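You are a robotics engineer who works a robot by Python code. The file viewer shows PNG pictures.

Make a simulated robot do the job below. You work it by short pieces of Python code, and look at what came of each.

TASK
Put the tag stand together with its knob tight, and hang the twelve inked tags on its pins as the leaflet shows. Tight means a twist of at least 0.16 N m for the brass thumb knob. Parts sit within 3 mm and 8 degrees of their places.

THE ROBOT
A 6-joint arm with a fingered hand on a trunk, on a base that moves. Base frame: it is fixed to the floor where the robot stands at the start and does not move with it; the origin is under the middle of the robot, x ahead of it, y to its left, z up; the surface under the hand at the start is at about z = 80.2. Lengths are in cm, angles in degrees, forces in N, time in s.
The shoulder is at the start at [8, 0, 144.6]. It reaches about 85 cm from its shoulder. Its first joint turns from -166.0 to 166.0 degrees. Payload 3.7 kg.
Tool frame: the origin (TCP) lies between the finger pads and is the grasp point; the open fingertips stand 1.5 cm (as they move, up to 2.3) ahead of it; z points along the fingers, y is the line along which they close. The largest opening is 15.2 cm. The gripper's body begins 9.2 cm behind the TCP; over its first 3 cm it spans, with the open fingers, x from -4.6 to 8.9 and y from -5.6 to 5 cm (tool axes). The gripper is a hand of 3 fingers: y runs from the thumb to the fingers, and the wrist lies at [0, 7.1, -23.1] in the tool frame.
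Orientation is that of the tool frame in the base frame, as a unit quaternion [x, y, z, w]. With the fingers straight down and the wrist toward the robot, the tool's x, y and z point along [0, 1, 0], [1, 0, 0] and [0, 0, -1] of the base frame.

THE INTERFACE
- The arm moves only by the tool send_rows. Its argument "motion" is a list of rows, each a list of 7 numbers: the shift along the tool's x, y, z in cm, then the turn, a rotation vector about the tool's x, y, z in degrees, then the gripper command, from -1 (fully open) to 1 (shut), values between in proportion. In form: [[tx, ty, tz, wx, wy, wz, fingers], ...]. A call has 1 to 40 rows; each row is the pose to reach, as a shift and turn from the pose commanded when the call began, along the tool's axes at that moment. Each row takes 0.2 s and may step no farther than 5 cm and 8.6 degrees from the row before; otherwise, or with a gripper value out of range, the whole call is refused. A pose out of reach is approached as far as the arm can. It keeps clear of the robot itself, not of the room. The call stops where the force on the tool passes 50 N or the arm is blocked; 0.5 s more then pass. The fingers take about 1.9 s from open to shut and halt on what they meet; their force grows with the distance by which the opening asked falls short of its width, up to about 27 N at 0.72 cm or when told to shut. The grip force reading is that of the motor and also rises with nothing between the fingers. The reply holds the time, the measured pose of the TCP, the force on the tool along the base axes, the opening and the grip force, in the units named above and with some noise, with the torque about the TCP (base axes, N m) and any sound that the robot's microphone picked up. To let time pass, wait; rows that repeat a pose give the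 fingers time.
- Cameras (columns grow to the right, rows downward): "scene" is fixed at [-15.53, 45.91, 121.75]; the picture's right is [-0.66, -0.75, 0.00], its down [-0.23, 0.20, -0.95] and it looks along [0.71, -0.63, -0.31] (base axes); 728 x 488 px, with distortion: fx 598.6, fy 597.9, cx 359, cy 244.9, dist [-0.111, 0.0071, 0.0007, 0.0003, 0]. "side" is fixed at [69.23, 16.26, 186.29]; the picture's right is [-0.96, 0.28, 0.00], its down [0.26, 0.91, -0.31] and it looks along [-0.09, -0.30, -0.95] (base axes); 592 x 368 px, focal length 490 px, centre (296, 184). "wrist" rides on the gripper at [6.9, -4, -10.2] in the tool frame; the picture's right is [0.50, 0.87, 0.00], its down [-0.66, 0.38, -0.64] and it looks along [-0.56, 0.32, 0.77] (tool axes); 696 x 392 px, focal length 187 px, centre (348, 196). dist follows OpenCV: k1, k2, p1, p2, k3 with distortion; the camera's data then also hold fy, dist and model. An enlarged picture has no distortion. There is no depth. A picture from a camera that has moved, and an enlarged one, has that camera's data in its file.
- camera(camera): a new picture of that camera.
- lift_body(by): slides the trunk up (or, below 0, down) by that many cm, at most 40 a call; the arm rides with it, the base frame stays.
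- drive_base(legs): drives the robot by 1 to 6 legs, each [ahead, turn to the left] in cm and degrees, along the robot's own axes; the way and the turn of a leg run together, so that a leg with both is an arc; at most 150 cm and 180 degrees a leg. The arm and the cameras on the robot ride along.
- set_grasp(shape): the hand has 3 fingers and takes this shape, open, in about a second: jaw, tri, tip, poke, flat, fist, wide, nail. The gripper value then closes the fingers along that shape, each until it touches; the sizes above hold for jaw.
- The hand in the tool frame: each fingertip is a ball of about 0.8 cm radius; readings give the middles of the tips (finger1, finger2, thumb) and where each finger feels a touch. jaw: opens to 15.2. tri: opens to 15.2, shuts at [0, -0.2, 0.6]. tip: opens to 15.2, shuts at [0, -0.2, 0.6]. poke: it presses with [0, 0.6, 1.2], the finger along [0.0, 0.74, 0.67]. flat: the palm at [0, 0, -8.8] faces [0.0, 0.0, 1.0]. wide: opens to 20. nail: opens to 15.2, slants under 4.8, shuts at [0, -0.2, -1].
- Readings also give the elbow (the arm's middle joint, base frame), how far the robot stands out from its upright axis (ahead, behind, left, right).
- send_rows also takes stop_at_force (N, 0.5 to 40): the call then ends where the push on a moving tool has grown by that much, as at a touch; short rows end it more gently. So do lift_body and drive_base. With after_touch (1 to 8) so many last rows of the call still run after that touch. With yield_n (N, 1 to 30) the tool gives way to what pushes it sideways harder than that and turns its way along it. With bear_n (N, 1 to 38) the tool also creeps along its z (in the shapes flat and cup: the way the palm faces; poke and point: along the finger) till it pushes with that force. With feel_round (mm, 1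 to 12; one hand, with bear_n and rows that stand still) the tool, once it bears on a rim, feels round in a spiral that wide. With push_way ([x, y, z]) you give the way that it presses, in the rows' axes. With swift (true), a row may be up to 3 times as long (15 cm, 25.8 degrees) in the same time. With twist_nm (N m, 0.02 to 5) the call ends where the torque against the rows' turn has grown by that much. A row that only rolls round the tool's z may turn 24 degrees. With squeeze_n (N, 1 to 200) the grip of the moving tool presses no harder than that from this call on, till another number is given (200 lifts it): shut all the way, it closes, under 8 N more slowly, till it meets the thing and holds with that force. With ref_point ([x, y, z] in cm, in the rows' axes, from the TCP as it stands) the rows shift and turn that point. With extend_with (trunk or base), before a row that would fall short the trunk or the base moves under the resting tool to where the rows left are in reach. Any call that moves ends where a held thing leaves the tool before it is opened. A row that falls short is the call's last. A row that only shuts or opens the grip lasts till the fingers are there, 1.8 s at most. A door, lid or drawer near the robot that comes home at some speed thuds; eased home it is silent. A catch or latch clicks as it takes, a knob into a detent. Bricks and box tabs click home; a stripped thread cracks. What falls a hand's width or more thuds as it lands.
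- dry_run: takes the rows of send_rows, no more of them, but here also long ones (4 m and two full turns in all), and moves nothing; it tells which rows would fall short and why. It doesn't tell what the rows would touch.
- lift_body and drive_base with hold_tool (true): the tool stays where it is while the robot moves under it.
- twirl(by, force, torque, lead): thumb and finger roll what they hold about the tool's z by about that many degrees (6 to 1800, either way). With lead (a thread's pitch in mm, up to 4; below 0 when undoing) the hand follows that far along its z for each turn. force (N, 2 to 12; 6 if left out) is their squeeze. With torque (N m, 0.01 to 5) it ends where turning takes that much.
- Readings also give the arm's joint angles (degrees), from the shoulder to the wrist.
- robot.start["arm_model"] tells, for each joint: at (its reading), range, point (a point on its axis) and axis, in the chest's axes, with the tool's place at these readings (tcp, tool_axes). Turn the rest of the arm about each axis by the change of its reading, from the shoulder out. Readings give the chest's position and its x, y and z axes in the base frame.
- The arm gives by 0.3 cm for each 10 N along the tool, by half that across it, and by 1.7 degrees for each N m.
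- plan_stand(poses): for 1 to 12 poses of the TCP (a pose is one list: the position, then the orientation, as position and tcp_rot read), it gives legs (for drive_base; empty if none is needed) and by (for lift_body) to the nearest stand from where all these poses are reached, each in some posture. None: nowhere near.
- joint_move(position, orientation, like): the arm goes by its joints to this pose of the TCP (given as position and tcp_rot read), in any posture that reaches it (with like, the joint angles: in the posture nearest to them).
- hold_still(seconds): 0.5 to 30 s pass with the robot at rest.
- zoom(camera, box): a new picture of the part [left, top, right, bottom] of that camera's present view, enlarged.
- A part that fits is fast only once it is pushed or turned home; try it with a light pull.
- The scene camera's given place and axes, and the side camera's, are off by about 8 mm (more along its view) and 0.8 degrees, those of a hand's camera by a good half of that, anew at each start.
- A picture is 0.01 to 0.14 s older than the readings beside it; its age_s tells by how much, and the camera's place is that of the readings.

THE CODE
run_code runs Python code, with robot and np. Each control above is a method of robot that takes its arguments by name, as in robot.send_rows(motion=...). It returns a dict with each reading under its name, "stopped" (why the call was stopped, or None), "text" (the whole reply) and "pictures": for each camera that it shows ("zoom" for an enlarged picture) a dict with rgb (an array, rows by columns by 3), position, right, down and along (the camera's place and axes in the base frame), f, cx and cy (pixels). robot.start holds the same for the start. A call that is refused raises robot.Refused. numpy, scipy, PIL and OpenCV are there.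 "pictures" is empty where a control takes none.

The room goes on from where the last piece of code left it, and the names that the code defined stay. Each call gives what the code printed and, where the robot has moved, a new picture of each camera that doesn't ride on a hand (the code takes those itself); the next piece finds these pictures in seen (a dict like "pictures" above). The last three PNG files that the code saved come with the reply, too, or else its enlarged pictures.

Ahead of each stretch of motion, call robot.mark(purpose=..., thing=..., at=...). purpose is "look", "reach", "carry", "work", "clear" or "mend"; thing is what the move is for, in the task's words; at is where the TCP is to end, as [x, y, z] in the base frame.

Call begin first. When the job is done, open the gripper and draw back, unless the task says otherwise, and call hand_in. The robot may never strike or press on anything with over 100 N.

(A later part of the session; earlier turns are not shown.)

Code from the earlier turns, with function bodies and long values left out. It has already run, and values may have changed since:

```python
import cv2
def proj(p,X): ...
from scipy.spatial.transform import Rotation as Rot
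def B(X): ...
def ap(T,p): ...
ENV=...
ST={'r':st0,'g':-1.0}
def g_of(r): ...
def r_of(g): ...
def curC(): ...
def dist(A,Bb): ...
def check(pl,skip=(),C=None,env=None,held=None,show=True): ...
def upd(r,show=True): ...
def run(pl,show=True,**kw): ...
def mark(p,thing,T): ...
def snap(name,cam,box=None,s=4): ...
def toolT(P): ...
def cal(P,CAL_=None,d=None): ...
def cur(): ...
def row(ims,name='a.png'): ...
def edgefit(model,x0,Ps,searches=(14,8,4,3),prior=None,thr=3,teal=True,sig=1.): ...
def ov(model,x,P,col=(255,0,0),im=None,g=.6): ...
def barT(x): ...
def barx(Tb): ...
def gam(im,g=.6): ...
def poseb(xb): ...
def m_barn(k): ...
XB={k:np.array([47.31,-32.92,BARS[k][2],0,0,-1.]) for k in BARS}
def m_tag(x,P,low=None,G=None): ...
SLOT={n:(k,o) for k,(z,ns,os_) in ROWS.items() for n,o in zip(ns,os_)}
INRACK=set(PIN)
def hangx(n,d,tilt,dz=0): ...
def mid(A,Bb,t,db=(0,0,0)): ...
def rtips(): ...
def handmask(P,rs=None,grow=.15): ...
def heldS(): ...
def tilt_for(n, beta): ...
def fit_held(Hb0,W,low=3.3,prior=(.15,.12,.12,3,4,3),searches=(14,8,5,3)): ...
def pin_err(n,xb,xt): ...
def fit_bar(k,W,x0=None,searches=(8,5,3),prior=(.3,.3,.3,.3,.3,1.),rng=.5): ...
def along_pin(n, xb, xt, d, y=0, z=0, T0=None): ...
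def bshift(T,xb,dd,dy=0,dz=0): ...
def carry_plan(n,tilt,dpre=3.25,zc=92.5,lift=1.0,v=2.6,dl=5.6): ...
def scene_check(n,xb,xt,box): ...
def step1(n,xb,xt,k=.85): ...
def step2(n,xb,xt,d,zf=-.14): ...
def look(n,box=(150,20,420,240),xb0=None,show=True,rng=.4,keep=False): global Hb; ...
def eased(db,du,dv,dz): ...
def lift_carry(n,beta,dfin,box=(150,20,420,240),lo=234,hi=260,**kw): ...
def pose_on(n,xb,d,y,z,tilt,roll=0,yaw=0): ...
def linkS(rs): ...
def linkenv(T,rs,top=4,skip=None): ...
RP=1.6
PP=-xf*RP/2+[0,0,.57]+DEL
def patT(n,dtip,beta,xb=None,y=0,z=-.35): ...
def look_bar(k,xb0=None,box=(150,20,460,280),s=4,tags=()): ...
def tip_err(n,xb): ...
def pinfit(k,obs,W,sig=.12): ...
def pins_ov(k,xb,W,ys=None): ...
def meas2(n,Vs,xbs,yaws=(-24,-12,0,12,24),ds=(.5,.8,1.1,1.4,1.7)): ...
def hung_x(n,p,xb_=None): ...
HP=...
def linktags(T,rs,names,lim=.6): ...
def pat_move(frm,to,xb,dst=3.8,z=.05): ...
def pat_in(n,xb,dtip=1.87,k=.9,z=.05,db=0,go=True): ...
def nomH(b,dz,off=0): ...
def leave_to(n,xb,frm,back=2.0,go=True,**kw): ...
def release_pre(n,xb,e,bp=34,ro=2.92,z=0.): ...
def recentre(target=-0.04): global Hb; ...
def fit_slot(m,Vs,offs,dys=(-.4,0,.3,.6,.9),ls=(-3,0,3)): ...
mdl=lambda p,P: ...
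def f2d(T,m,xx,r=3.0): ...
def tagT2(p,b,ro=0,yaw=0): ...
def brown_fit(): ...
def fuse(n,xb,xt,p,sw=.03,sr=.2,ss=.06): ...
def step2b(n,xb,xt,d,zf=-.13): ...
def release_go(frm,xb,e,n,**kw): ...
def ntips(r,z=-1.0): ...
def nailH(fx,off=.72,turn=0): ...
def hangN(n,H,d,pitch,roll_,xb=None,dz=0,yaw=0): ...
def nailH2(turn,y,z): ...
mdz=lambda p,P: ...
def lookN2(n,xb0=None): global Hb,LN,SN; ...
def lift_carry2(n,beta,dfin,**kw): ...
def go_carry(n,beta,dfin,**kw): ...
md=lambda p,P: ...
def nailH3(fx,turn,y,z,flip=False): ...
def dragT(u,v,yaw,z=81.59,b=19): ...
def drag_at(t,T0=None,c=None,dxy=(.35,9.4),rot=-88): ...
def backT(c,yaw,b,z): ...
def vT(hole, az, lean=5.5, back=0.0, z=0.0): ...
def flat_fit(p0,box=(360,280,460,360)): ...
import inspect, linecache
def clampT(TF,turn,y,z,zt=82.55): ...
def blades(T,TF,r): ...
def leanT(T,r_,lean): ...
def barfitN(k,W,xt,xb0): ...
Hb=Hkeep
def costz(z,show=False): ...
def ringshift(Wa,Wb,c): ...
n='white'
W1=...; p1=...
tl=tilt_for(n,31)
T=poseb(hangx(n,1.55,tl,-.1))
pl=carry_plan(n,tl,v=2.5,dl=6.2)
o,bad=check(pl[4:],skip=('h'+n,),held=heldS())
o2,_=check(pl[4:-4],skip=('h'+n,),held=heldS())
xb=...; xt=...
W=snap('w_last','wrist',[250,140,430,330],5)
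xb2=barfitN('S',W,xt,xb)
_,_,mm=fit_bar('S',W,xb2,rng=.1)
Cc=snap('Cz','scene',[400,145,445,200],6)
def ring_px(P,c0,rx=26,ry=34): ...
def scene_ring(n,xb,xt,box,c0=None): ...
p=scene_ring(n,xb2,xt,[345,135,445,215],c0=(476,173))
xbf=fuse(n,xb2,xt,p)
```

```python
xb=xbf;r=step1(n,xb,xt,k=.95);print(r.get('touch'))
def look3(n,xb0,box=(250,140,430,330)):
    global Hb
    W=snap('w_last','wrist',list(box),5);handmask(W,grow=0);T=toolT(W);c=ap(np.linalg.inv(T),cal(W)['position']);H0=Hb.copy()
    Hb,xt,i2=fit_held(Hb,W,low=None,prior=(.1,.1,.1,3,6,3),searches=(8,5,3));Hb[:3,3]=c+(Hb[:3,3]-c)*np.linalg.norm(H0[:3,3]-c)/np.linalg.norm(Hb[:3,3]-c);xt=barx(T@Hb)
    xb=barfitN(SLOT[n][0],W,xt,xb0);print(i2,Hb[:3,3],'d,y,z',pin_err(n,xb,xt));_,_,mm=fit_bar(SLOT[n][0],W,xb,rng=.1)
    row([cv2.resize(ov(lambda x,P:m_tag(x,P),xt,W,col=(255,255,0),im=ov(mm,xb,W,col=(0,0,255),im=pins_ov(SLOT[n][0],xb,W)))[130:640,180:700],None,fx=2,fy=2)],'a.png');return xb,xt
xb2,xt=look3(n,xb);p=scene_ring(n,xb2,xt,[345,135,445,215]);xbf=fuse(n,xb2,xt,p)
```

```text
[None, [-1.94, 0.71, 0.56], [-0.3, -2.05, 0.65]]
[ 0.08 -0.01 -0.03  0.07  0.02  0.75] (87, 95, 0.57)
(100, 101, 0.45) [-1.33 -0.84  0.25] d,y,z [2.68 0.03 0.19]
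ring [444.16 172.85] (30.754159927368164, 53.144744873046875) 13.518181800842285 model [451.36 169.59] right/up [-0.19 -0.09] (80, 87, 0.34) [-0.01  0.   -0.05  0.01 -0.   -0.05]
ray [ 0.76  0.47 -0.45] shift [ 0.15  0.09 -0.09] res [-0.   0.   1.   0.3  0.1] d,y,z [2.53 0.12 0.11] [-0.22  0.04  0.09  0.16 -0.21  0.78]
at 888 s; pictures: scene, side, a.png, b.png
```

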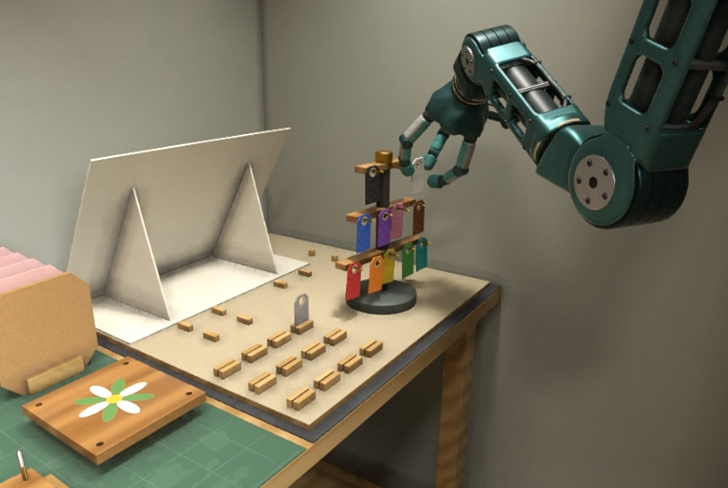

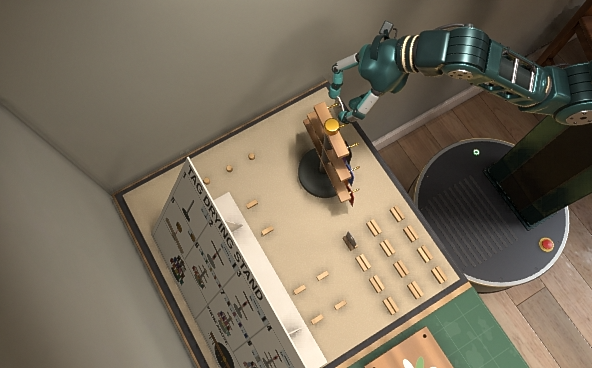

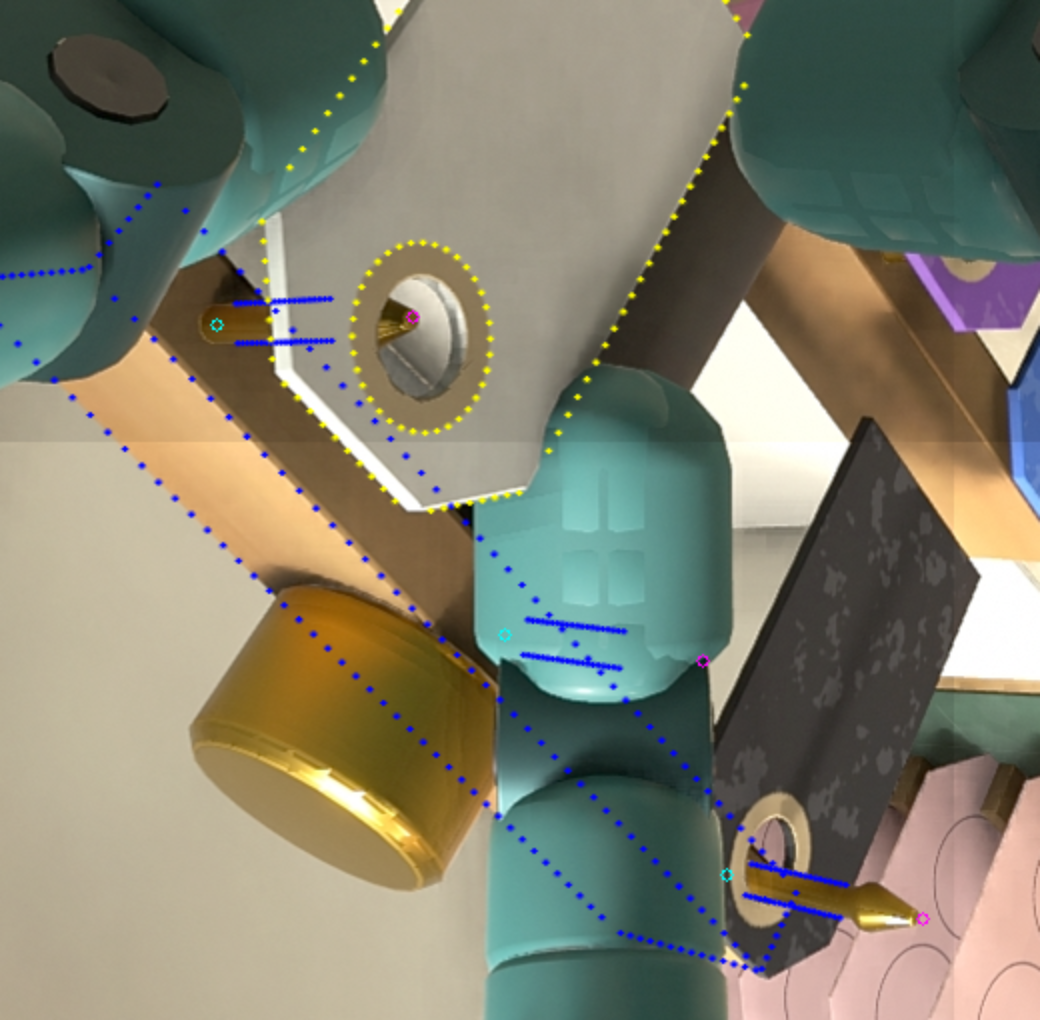

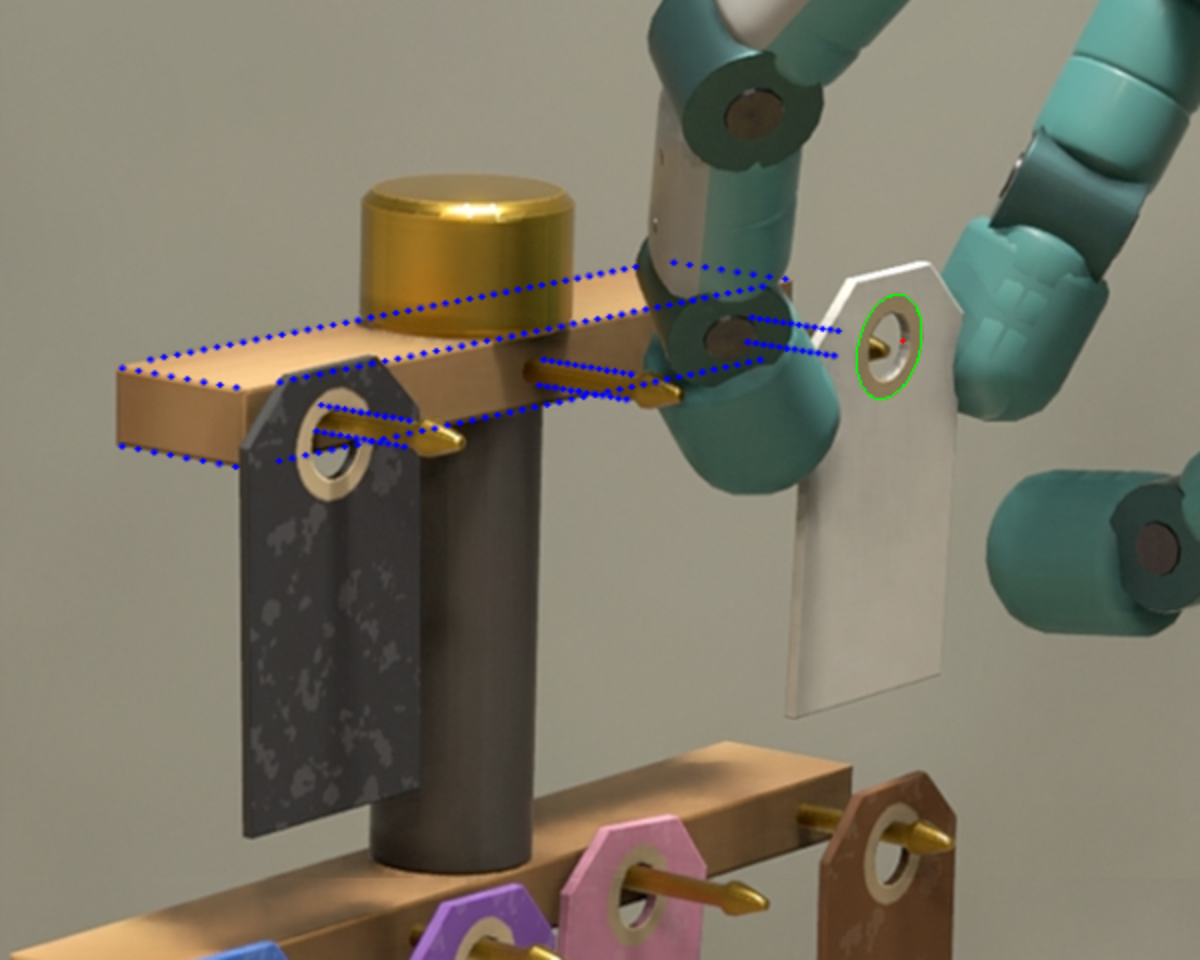

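```python
xb=xbf;e=pin_err(n,xb,xt)
pl=[(along_pin(n,xb,xt,d_,e[1]*f_,e[2]*f_),ST['g']) for d_,f_ in((2.46,.3),(2.35,-.1),(2.27,-.1),(2.27,-.1))];r=run(pl,stop_at_force=3);print(r.get('touch'))
xb2,xt=look3(n,xb);p=scene_ring(n,xb2,xt,[345,135,445,215],c0=(436,175));xbf=fuse(n,xb2,xt,p)
```

```text
t 888.8 B [ 41.04 -36.4  103.43] F [ 0.14  0.89 -0.5 ] open 3.41 gf 2.7 q [32.5, 11.9, 0.0, 110.9, -17.3, -63.3, -134.1] zc 142.68 ['touch: [-, [-1.92, 0.71, 0.58], [-0.32, -2.18, 0.52]]', "joints allow a turn about the tool's z of: [80.0, -20.0]", 'stops so far: 1']
[None, [-1.92, 0.71, 0.58], [-0.32, -2.18, 0.52]]
[ 0.17  0.02 -0.05  0.11  0.    0.03] (80, 85, 0.58)
(97, 98, 0.42) [-1.33 -0.84  0.25] d,y,z [ 2.32 -0.06  0.1 ]
ring [439.03 173.99] (30.657520294189453, 52.74570083618164) 13.601116180419922 model [442.26 171.01] right/up [-0.09 -0.08] (89, 98, 0.4) [-0.01  0.   -0.04 -0.    0.    0.  ]
ray [ 0.76  0.47 -0.45] shift [ 0.08  0.05 -0.05] res [-0.  -0.2  0.5 -0.1  0.5] d,y,z [ 2.25 -0.01  0.04] [-0.13  0.02  0.09  0.28 -0.21  0.8 ]
at 889 s; pictures: scene, side, a.png, b.png
```

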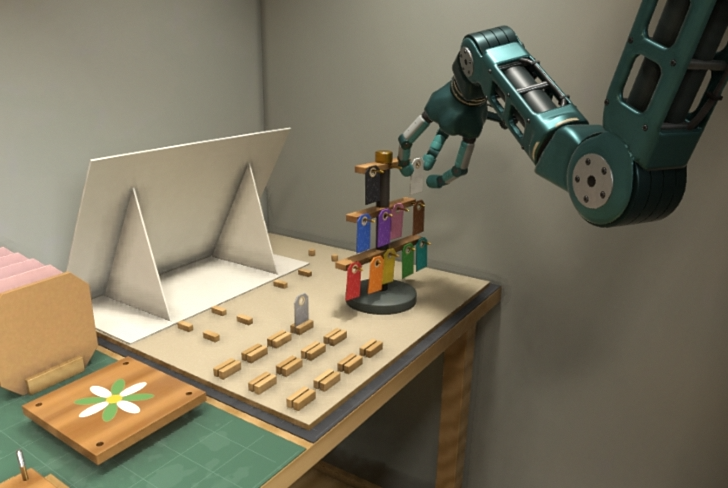

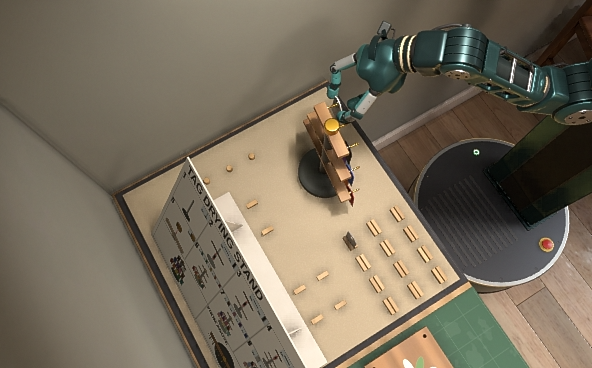

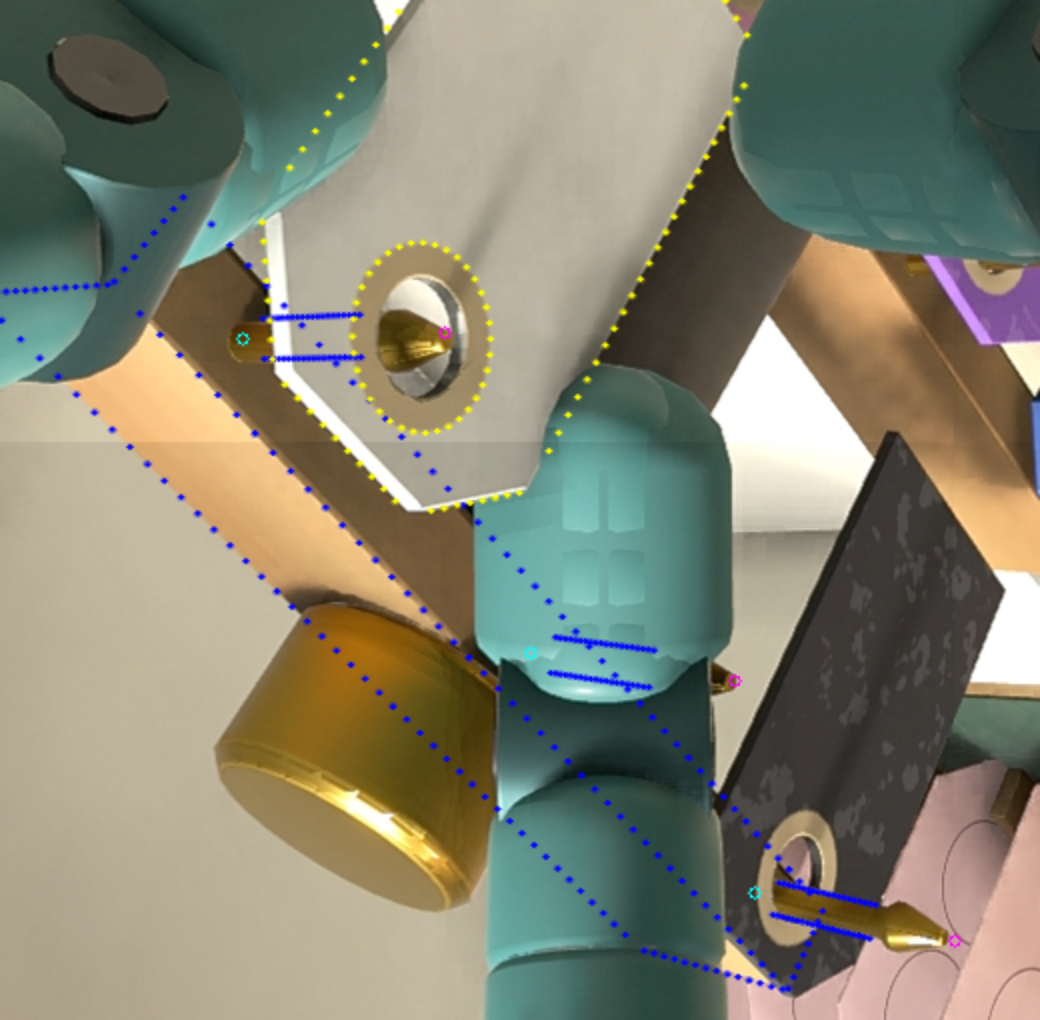

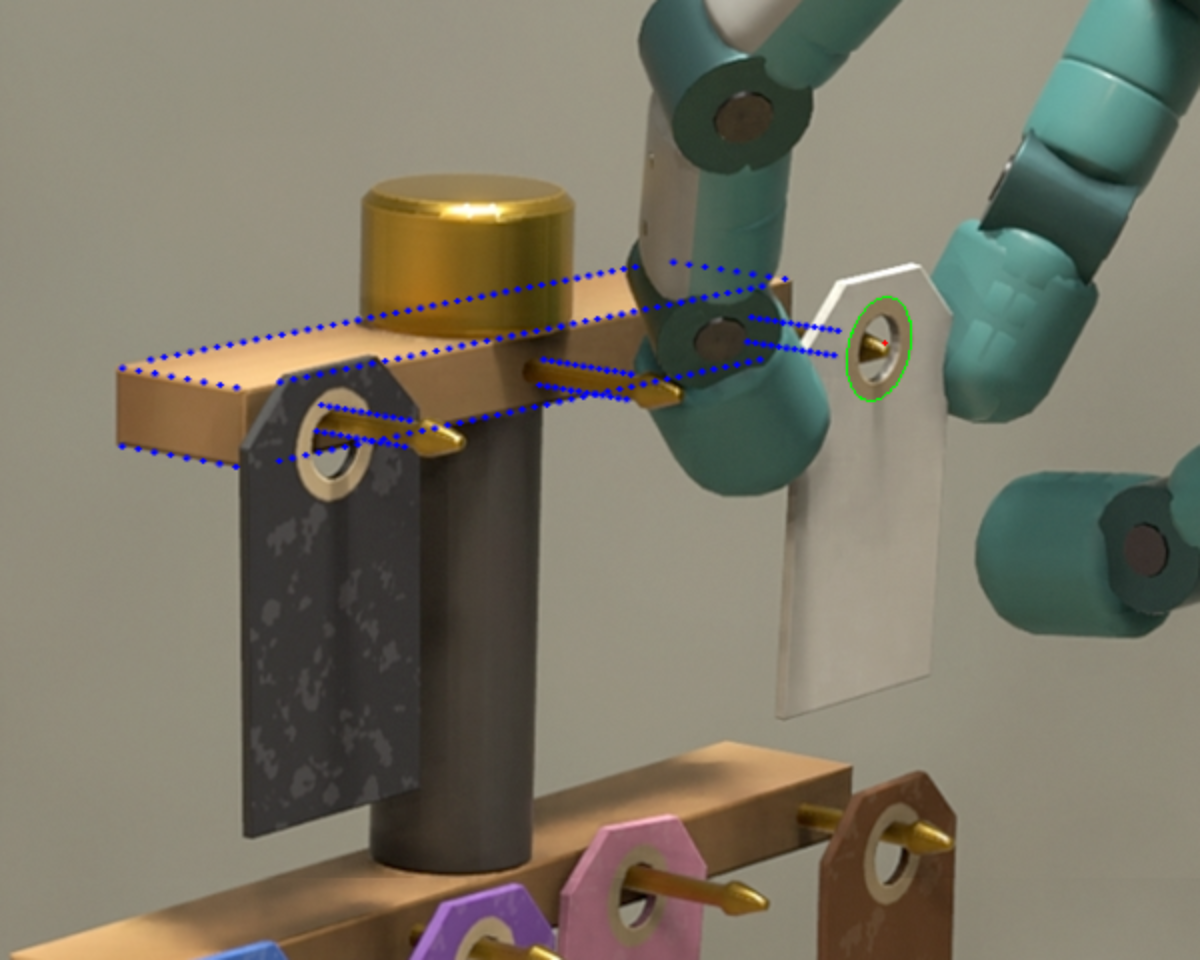

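```python
xb=xbf;e=pin_err(n,xb,xt);T=along_pin(n,xb,xt,1.55,0,-.1);print(rtips(),linkenv(T,rtips(),4),linkenv(bshift(T,xb,0,-.1,0),[2.85]*3,4))
r=step2(n,xb,xt,1.55,zf=-.1);print(r.get('touch'))
xb2,xt=look3(n,xb);p=scene_ring(n,xb2,xt,[345,135,445,215],c0=(421,174));xbf=fuse(n,xb2,xt,p)
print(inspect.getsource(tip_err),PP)
```

```text
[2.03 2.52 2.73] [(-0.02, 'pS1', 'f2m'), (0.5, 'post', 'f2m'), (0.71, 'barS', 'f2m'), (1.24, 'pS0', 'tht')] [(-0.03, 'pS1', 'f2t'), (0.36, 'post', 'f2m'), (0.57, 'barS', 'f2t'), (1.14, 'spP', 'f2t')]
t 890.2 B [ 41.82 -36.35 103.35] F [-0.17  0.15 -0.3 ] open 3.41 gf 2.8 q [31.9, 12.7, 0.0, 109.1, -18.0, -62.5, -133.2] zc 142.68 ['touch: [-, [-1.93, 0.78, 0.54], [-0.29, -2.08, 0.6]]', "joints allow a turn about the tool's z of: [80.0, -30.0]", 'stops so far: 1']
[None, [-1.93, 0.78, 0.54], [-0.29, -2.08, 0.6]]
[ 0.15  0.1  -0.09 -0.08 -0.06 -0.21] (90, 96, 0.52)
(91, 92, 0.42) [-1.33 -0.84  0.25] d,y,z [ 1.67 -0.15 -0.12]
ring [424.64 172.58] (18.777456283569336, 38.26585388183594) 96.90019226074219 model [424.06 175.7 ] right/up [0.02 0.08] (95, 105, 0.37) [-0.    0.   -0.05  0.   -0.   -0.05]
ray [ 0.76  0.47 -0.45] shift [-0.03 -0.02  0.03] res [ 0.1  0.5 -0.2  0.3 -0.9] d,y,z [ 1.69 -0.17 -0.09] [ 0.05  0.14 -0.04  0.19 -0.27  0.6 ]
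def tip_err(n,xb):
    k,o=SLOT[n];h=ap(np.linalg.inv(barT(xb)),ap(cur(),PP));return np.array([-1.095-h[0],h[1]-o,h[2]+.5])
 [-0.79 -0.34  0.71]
at 890 s; pictures: scene, side, a.png, b.png
```

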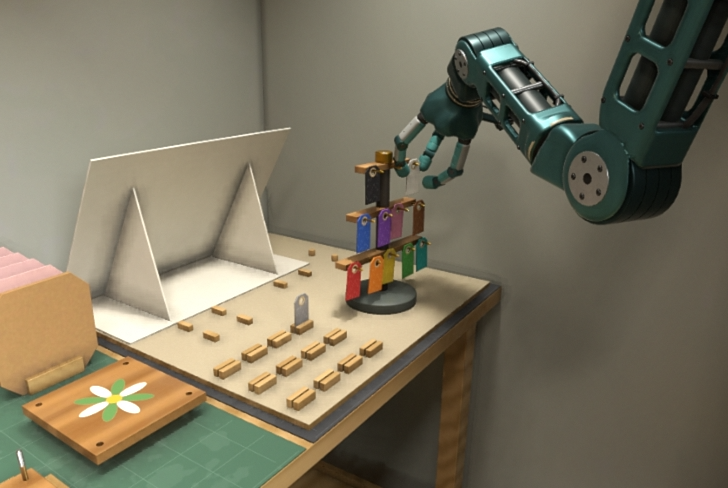

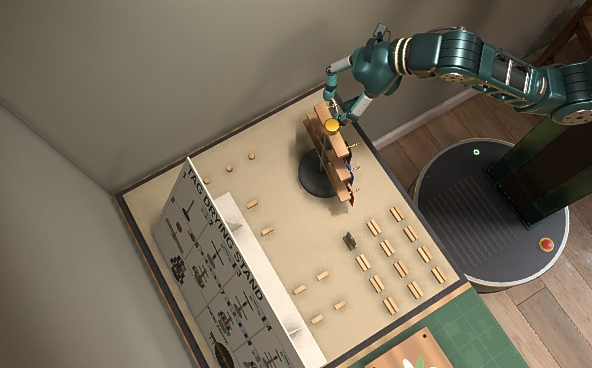

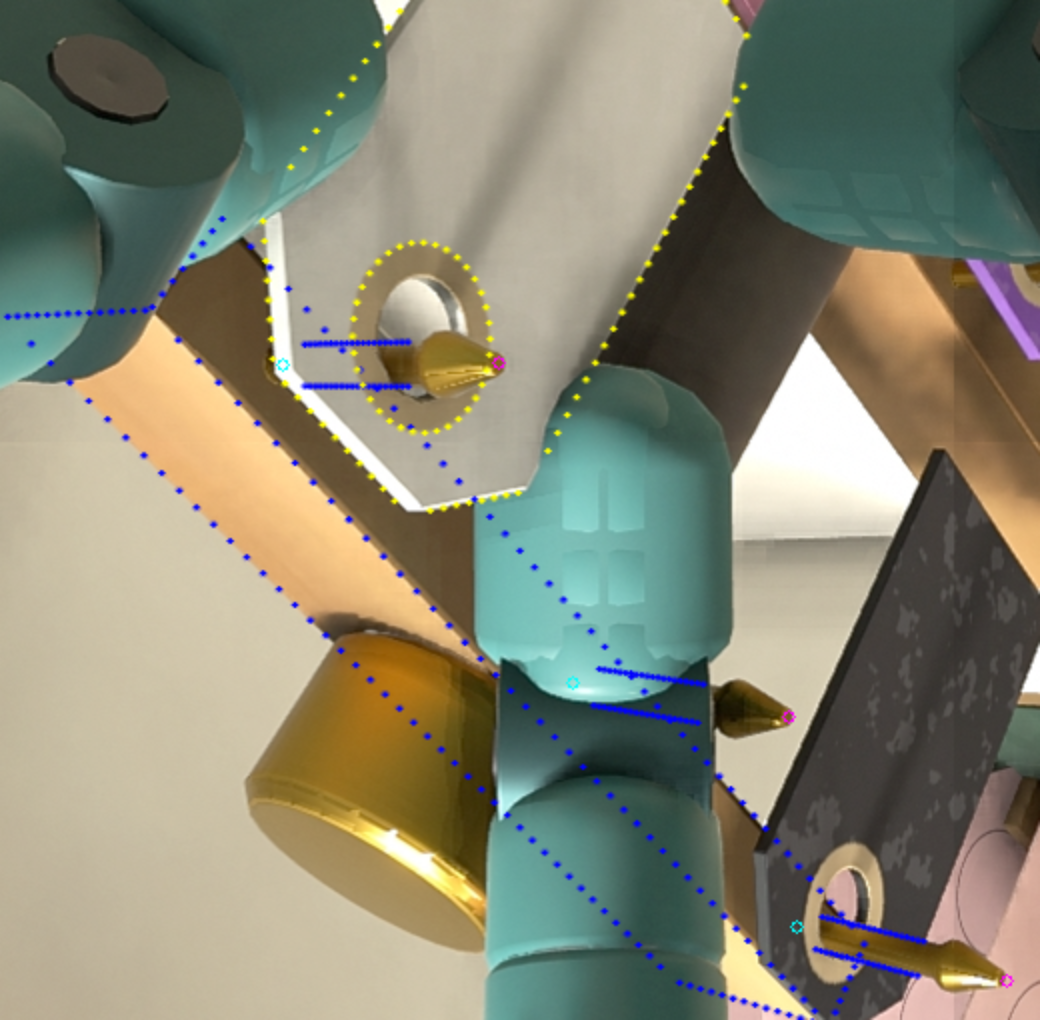

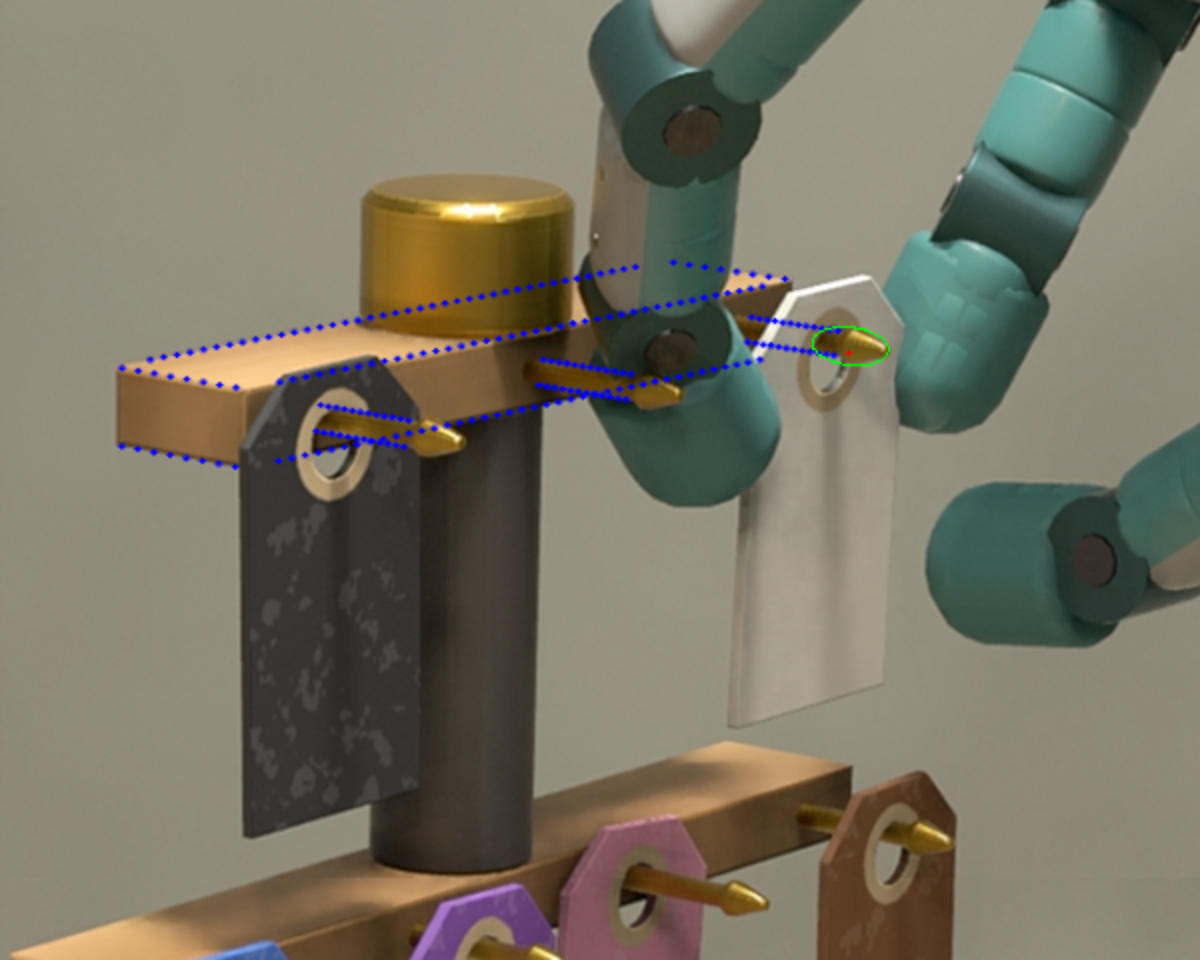

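```python
p=np.array([414.5-424.06,175.7-180])/37.5;xb=fuse(n,xb2,xt,p);e=pin_err(n,xb,xt)
Tc_=cur();g=g_of(2.88)
pl=[(bshift(Tc_,xb,d_,y_,z_),g) for d_,y_,z_ in((0,-.05,0),(.03,-.08,.08),(.25,-.08,.18),(.75,-.08,.22),(1.3,-.05,.28))]
Tg=patT(n,3.5,34,xb,z=0.);A=pl[-1][0];g2=g_of(RP)
pl+=[(mid(A,Tg,t),g+(g2-g)*s_) for t,s_ in((.4,.35),(.75,.7),(1,.92),(1,1),(1,1))]
print([linkenv(T,[r_of(g_)]*3,1)[0] for T,g_ in pl],dist(A,Tg))
mark('clear',n+' tag',Tg);r=run(pl);print(r.get('touch'),r['fingertips'],tip_err(n,xb))
W=snap('w_last','wrist',[250,140,430,330],5);handmask(W,grow=0);Cc=snap('Cs','scene',[345,135,445,215],6)
row([pins_ov('S',xb,W),gam(Cc['rgb'],.8)])
```

```text
ray [ 0.76  0.47 -0.45] shift [ 0.2   0.12 -0.11] res [-0.   0.   1.3  0.4  0.1] d,y,z [ 1.47 -0.03 -0.24] [-0.19  0.02  0.11  0.19 -0.27  0.6 ]
[(-0.14, 'pS1', 'f2t'), (-0.06, 'pS1', 'f2t'), (0.01, 'pS1', 'f2t'), (0.04, 'pS1', 'f2t'), (0.11, 'pS1', 'f2t'), (0.62, 'pS1', 'f2t'), (0.9, 'pS0', 'f2t'), (0.82, 'pS0', 'f2t'), (0.78, 'pS0', 'f2t'), (0.78, 'pS0', 'f2t')] (np.float64(0.7738971516871916), np.float64(3.980732759121421))
t 894.3 B [ 39.99 -36.4  104.19] F [-0.23  0.68  0.2 ] open 1.61 gf 0.2 q [36.0, 10.3, 0.0, 113.7, -9.9, -62.1, -137.9] zc 142.68 ['mean force: [0.15, -0.27, -0.07]', "joints allow a turn about the tool's z of: [80.0, -20.0]", 'stops so far: 1']
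None [[1.43, 0.8, 0.62], [-1.29, 0.8, 0.66], [0.07, -1.58, 0.54]] [ 3.42 -0.08 -0.04]
at 894 s; pictures: scene, side, a.png
```

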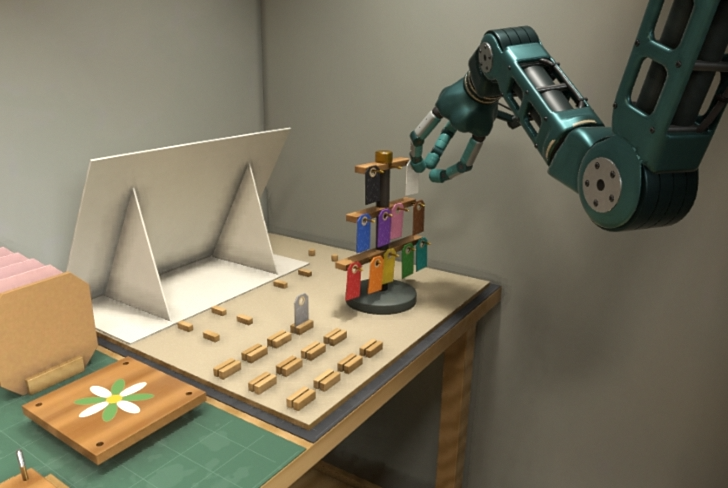

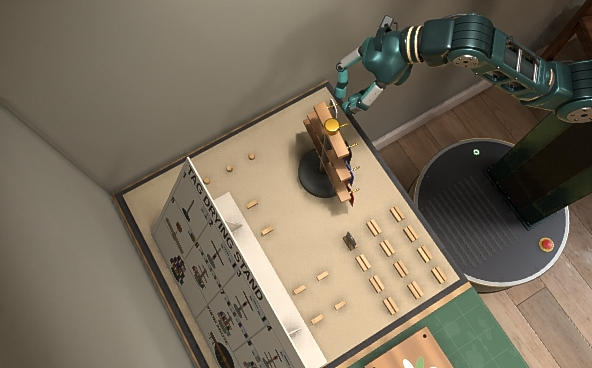

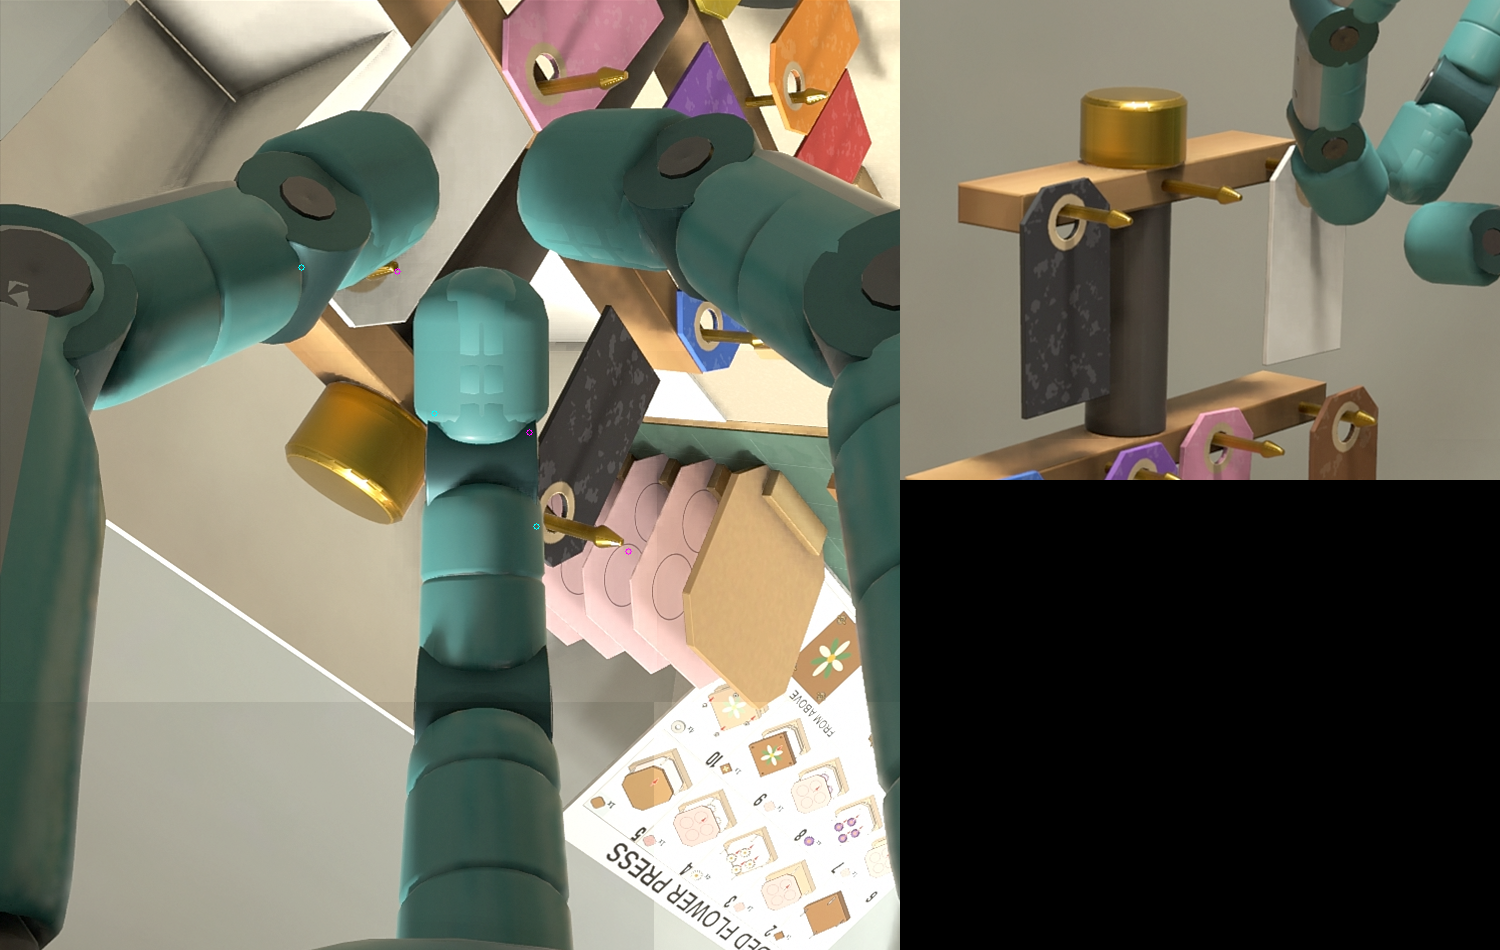

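```python
xb3=pinfit('S',[(4.42,np.array([621,542])),(-4.42,np.array([396,267]))],W,sig=.12);print(tip_err(n,xb3),tip_err(n,xb),tip_err(n,XB['S']))
xbp=(xb3+xb)/2;pl=pat_in(n,xbp,1.33,z=-.05,go=False);print([linkenv(T,[RP]*3,1)[0] for T,g_ in pl[-4:]],tip_err(n,xbp))
r=pat_in(n,xbp,1.33,z=-.05)
W=snap('w_last','wrist',[250,140,430,330],5);handmask(W,grow=0);Cc=snap('Cs','scene',[345,135,445,215],6);print(tip_err(n,xbp))
row([pins_ov('S',xbp,W),gam(Cc['rgb'],.8)])
```

```text
[ 0.05  0.   -0.06 -0.18] [ 0.2  0.2 -0.1 -0.1  0.4  0.  -0.5 -0.4]
[ 3.6  -0.15  0.09] [ 3.42 -0.08 -0.04] [ 3.57 -0.13  0.03]
[(0.35, 'pS0', 'f2t'), (0.35, 'pS0', 'f2t'), (0.35, 'pS0', 'f2t'), (0.35, 'pS0', 'f2t')] [ 3.51 -0.12  0.02]
t 896.4 B [ 42.22 -36.59 104.29] F [-0.87  0.24  0.9 ] open 1.58 gf 0.1 q [34.2, 13.0, 0.0, 109.8, -11.9, -61.1, -136.0] zc 142.68 ["joints allow a turn about the tool's z of: [80.0, -20.0]", 'stops so far: 1']
None [[1.43, 0.8, 0.62], [-1.4, 0.71, 0.64], [0.07, -1.58, 0.54]]
[1.42 0.09 0.12]
at 896 s; pictures: scene, side, a.png
```

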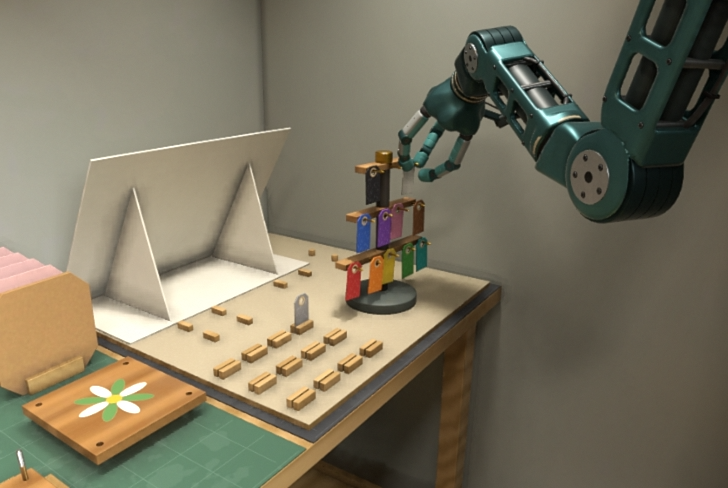

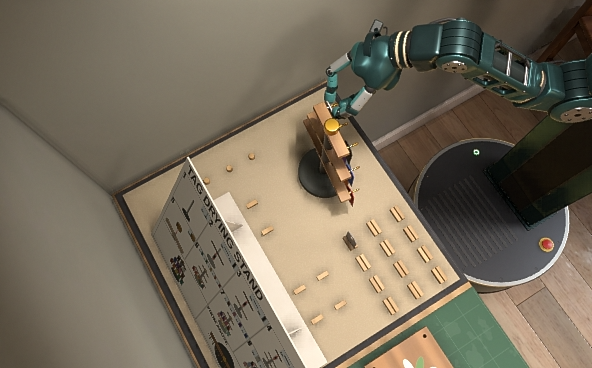

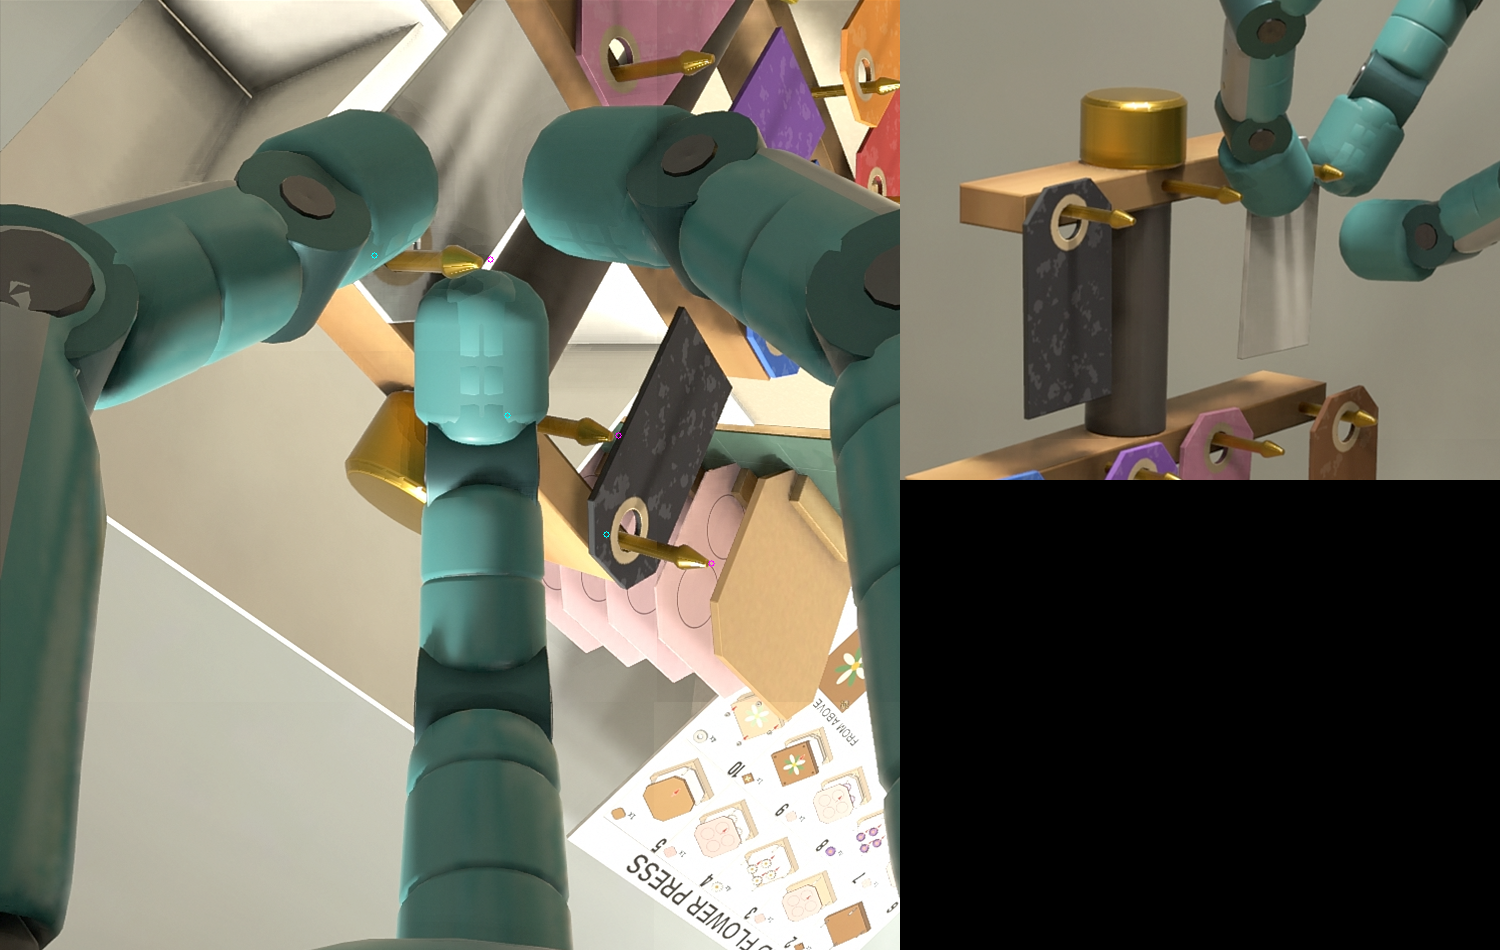

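```python
Cc=snap('Cs','scene',[335,135,450,305],6)
for k in 'SML':
    xs_,i1=edgefit(m_barn(k),XB[k],[Cc],searches=(12,6,3,3),prior=[.15,.15,.15,.1,.1,2.]);print(k,xs_-XB[k],i1)
xw=barfitN('S',W,xt,xbp);print(xw-XB['S'],tip_err(n,xw))
xw2=pinfit('S',[(4.42,np.array([707,563])),(0,np.array([612,436])),(-4.42,np.array([483,263]))],W,sig=.12);print(tip_err(n,xw2))
r=upd(robot.hold_still(seconds=.5))
```

```text
S [-0.02 -0.   -0.04 -0.01  0.    0.59] (85, 95, 0.36)
M [-0.02 -0.01 -0.02 -0.03 -0.01 -0.1 ] (136, 149, 0.47)
L [-0.01 -0.03 -0.07  0.1  -0.02  0.1 ] (138, 150, 0.55)
[ 0.09  0.01  0.04 -0.12  0.08  0.4 ] (86, 92, 0.48)
[ 0.02  0.02  0.06 -0.02 -0.05  0.61] [1.54 0.08 0.06]
[0.05 0.03 0.04 0.28] [-0.5  0.1  0.3  0.4  0.2 -0.5  0.4  0.3  0.4  0.7]
[1.55 0.05 0.08]
t 896.9 B [ 42.22 -36.59 104.29] F [0.47 0.6  0.2 ] open 1.58 gf 0.1 q [34.2, 13.0, 0.0, 109.8, -11.8, -61.1, -136.0] zc 142.68 ['mean force: [0.47, 0.16, 0.29]', 'stops so far: 1']
at 897 s; pictures: scene, side, 3734_zoom.png, 3735_zoom.png, 3736_zoom.png
```

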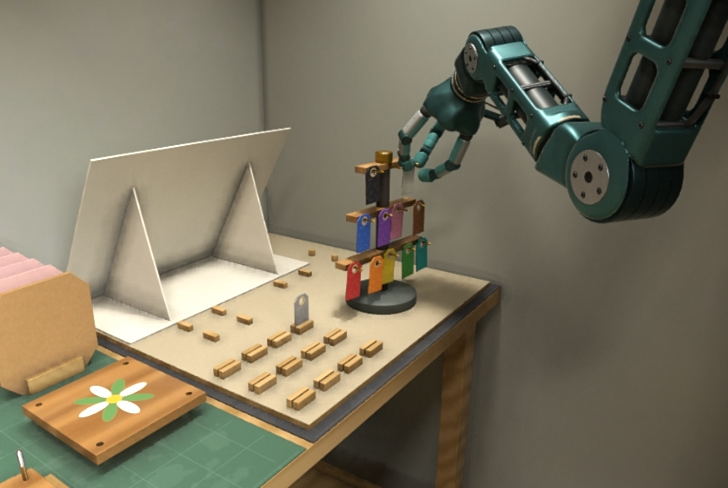

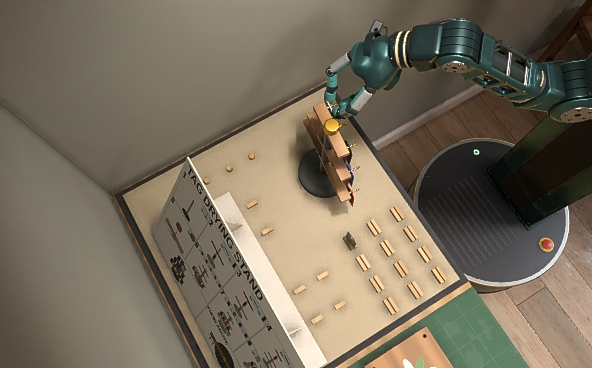

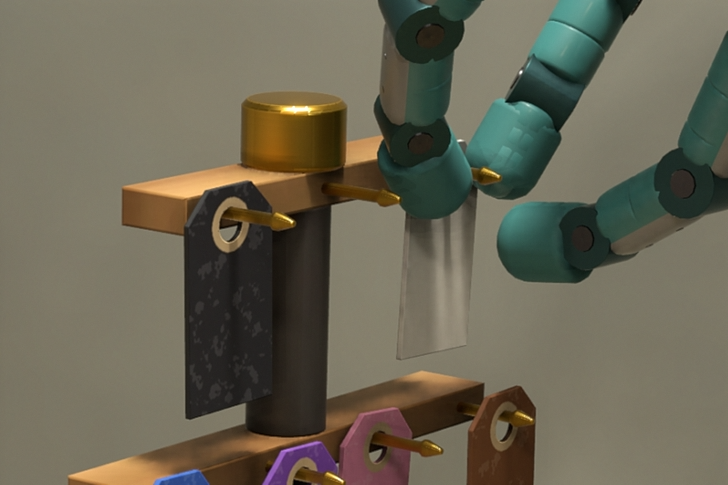

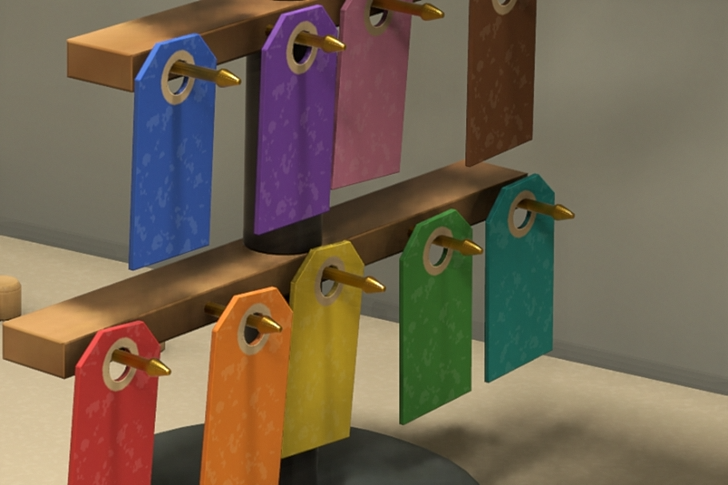

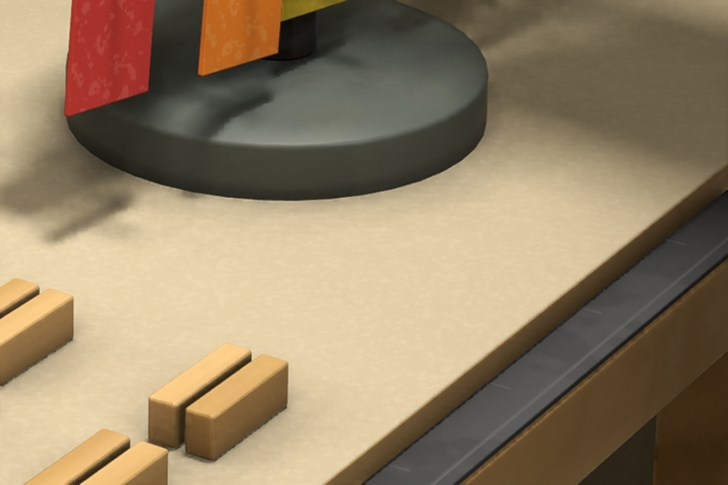

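```python
XB['S']=XB['S']+np.array([-.02,0,0,0,0,.59])
Rm=Rot.from_euler('z',XB['S'][5],degrees=True).as_matrix();TS=barT(XB['S'])
ENV['barS']=('b',B(ap(TS,np.array([0,0,-.5]))),[1.1,5.61,.5],Rm)
for i,o in enumerate((-4.42,0,4.42)):ENV['pS%d'%i]=('b',B(ap(TS,np.array([-1.095-1.265,o,-.5]))),[1.27,.22,.22],Rm)
xsS=XB['S']+np.r_[0,0,-.04,0,0,0]
W=snap('w_last','wrist',[250,100,430,330],5);handmask(W,grow=0);xw=barfitN('S',W,xt,xw)
ims=[None,None]
for m in('black','white'):
    pm,md=meas2(m,[Cc,W],[xsS,xw],yaws=(-12,0,12),ds=(.3,.5,.7,.9));HP[m]=pm
    for i,P in enumerate((Cc,W)):
        P['tc']=ap(np.linalg.inv(barT(hung_x(m,pm))),cal(P)['position']);ims[i]=ov(md,pm,P,im=ims[i],g=.8) if ims[i] is not None else ov(md,pm,P,g=.8)
row(ims)
Hw=Hb.copy();HP0=dict(HP)
for dw in(.4,.55):
  HP['white']=np.array([dw,0,-.28,0,0,0.])
  for bb in(22,26,30):
    tl=tilt_for('grey',bb);T=poseb(hangx('grey',1.6,tl,-.15));print(dw,bb,tl,linktags(T,[2.1,2.6,2.65],['black','white'],1.),linktags(T,[2.1,2.88,2.88],['black','white'],1.))
HP.update(HP0)
```

```text
[-0.01 -0.01  0.01 -0.    0.05 -0.01] (84, 88, 0.43)
black d,y,z,roll,tilt,yaw [ 0.44  0.05 -0.28 -1.51  0.02 -1.68] (215, 219, 0.61)
white d,y,z,roll,tilt,yaw [ 0.51 -0.09 -0.28  2.61 -0.66  2.58] (120, 122, 0.55)
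0.4 22 -6.25 {'f2m-black': -0.02, 'thm-white': 0.09} {'f2m-black': -0.09, 'thm-white': 0.02}
0.4 26 -2.25 {'f2m-black': 0.06, 'thm-white': 0.17} {'f2m-black': -0.0, 'thm-white': 0.1}
0.4 30 1.75 {'f2m-black': 0.13, 'thm-white': 0.25} {'f2t-black': 0.06, 'thm-white': 0.18}
0.55 22 -6.25 {'f2m-black': -0.02, 'thm-white': -0.04} {'f2m-black': -0.09, 'thm-white': -0.12}
0.55 26 -2.25 {'f2m-black': 0.06, 'thm-white': 0.04} {'f2m-black': -0.0, 'thm-white': -0.04}
0.55 30 1.75 {'f2m-black': 0.13, 'thm-white': 0.11} {'f2t-black': 0.06, 'tht-white': 0.04}
at 897 s; pictures: a.png
```

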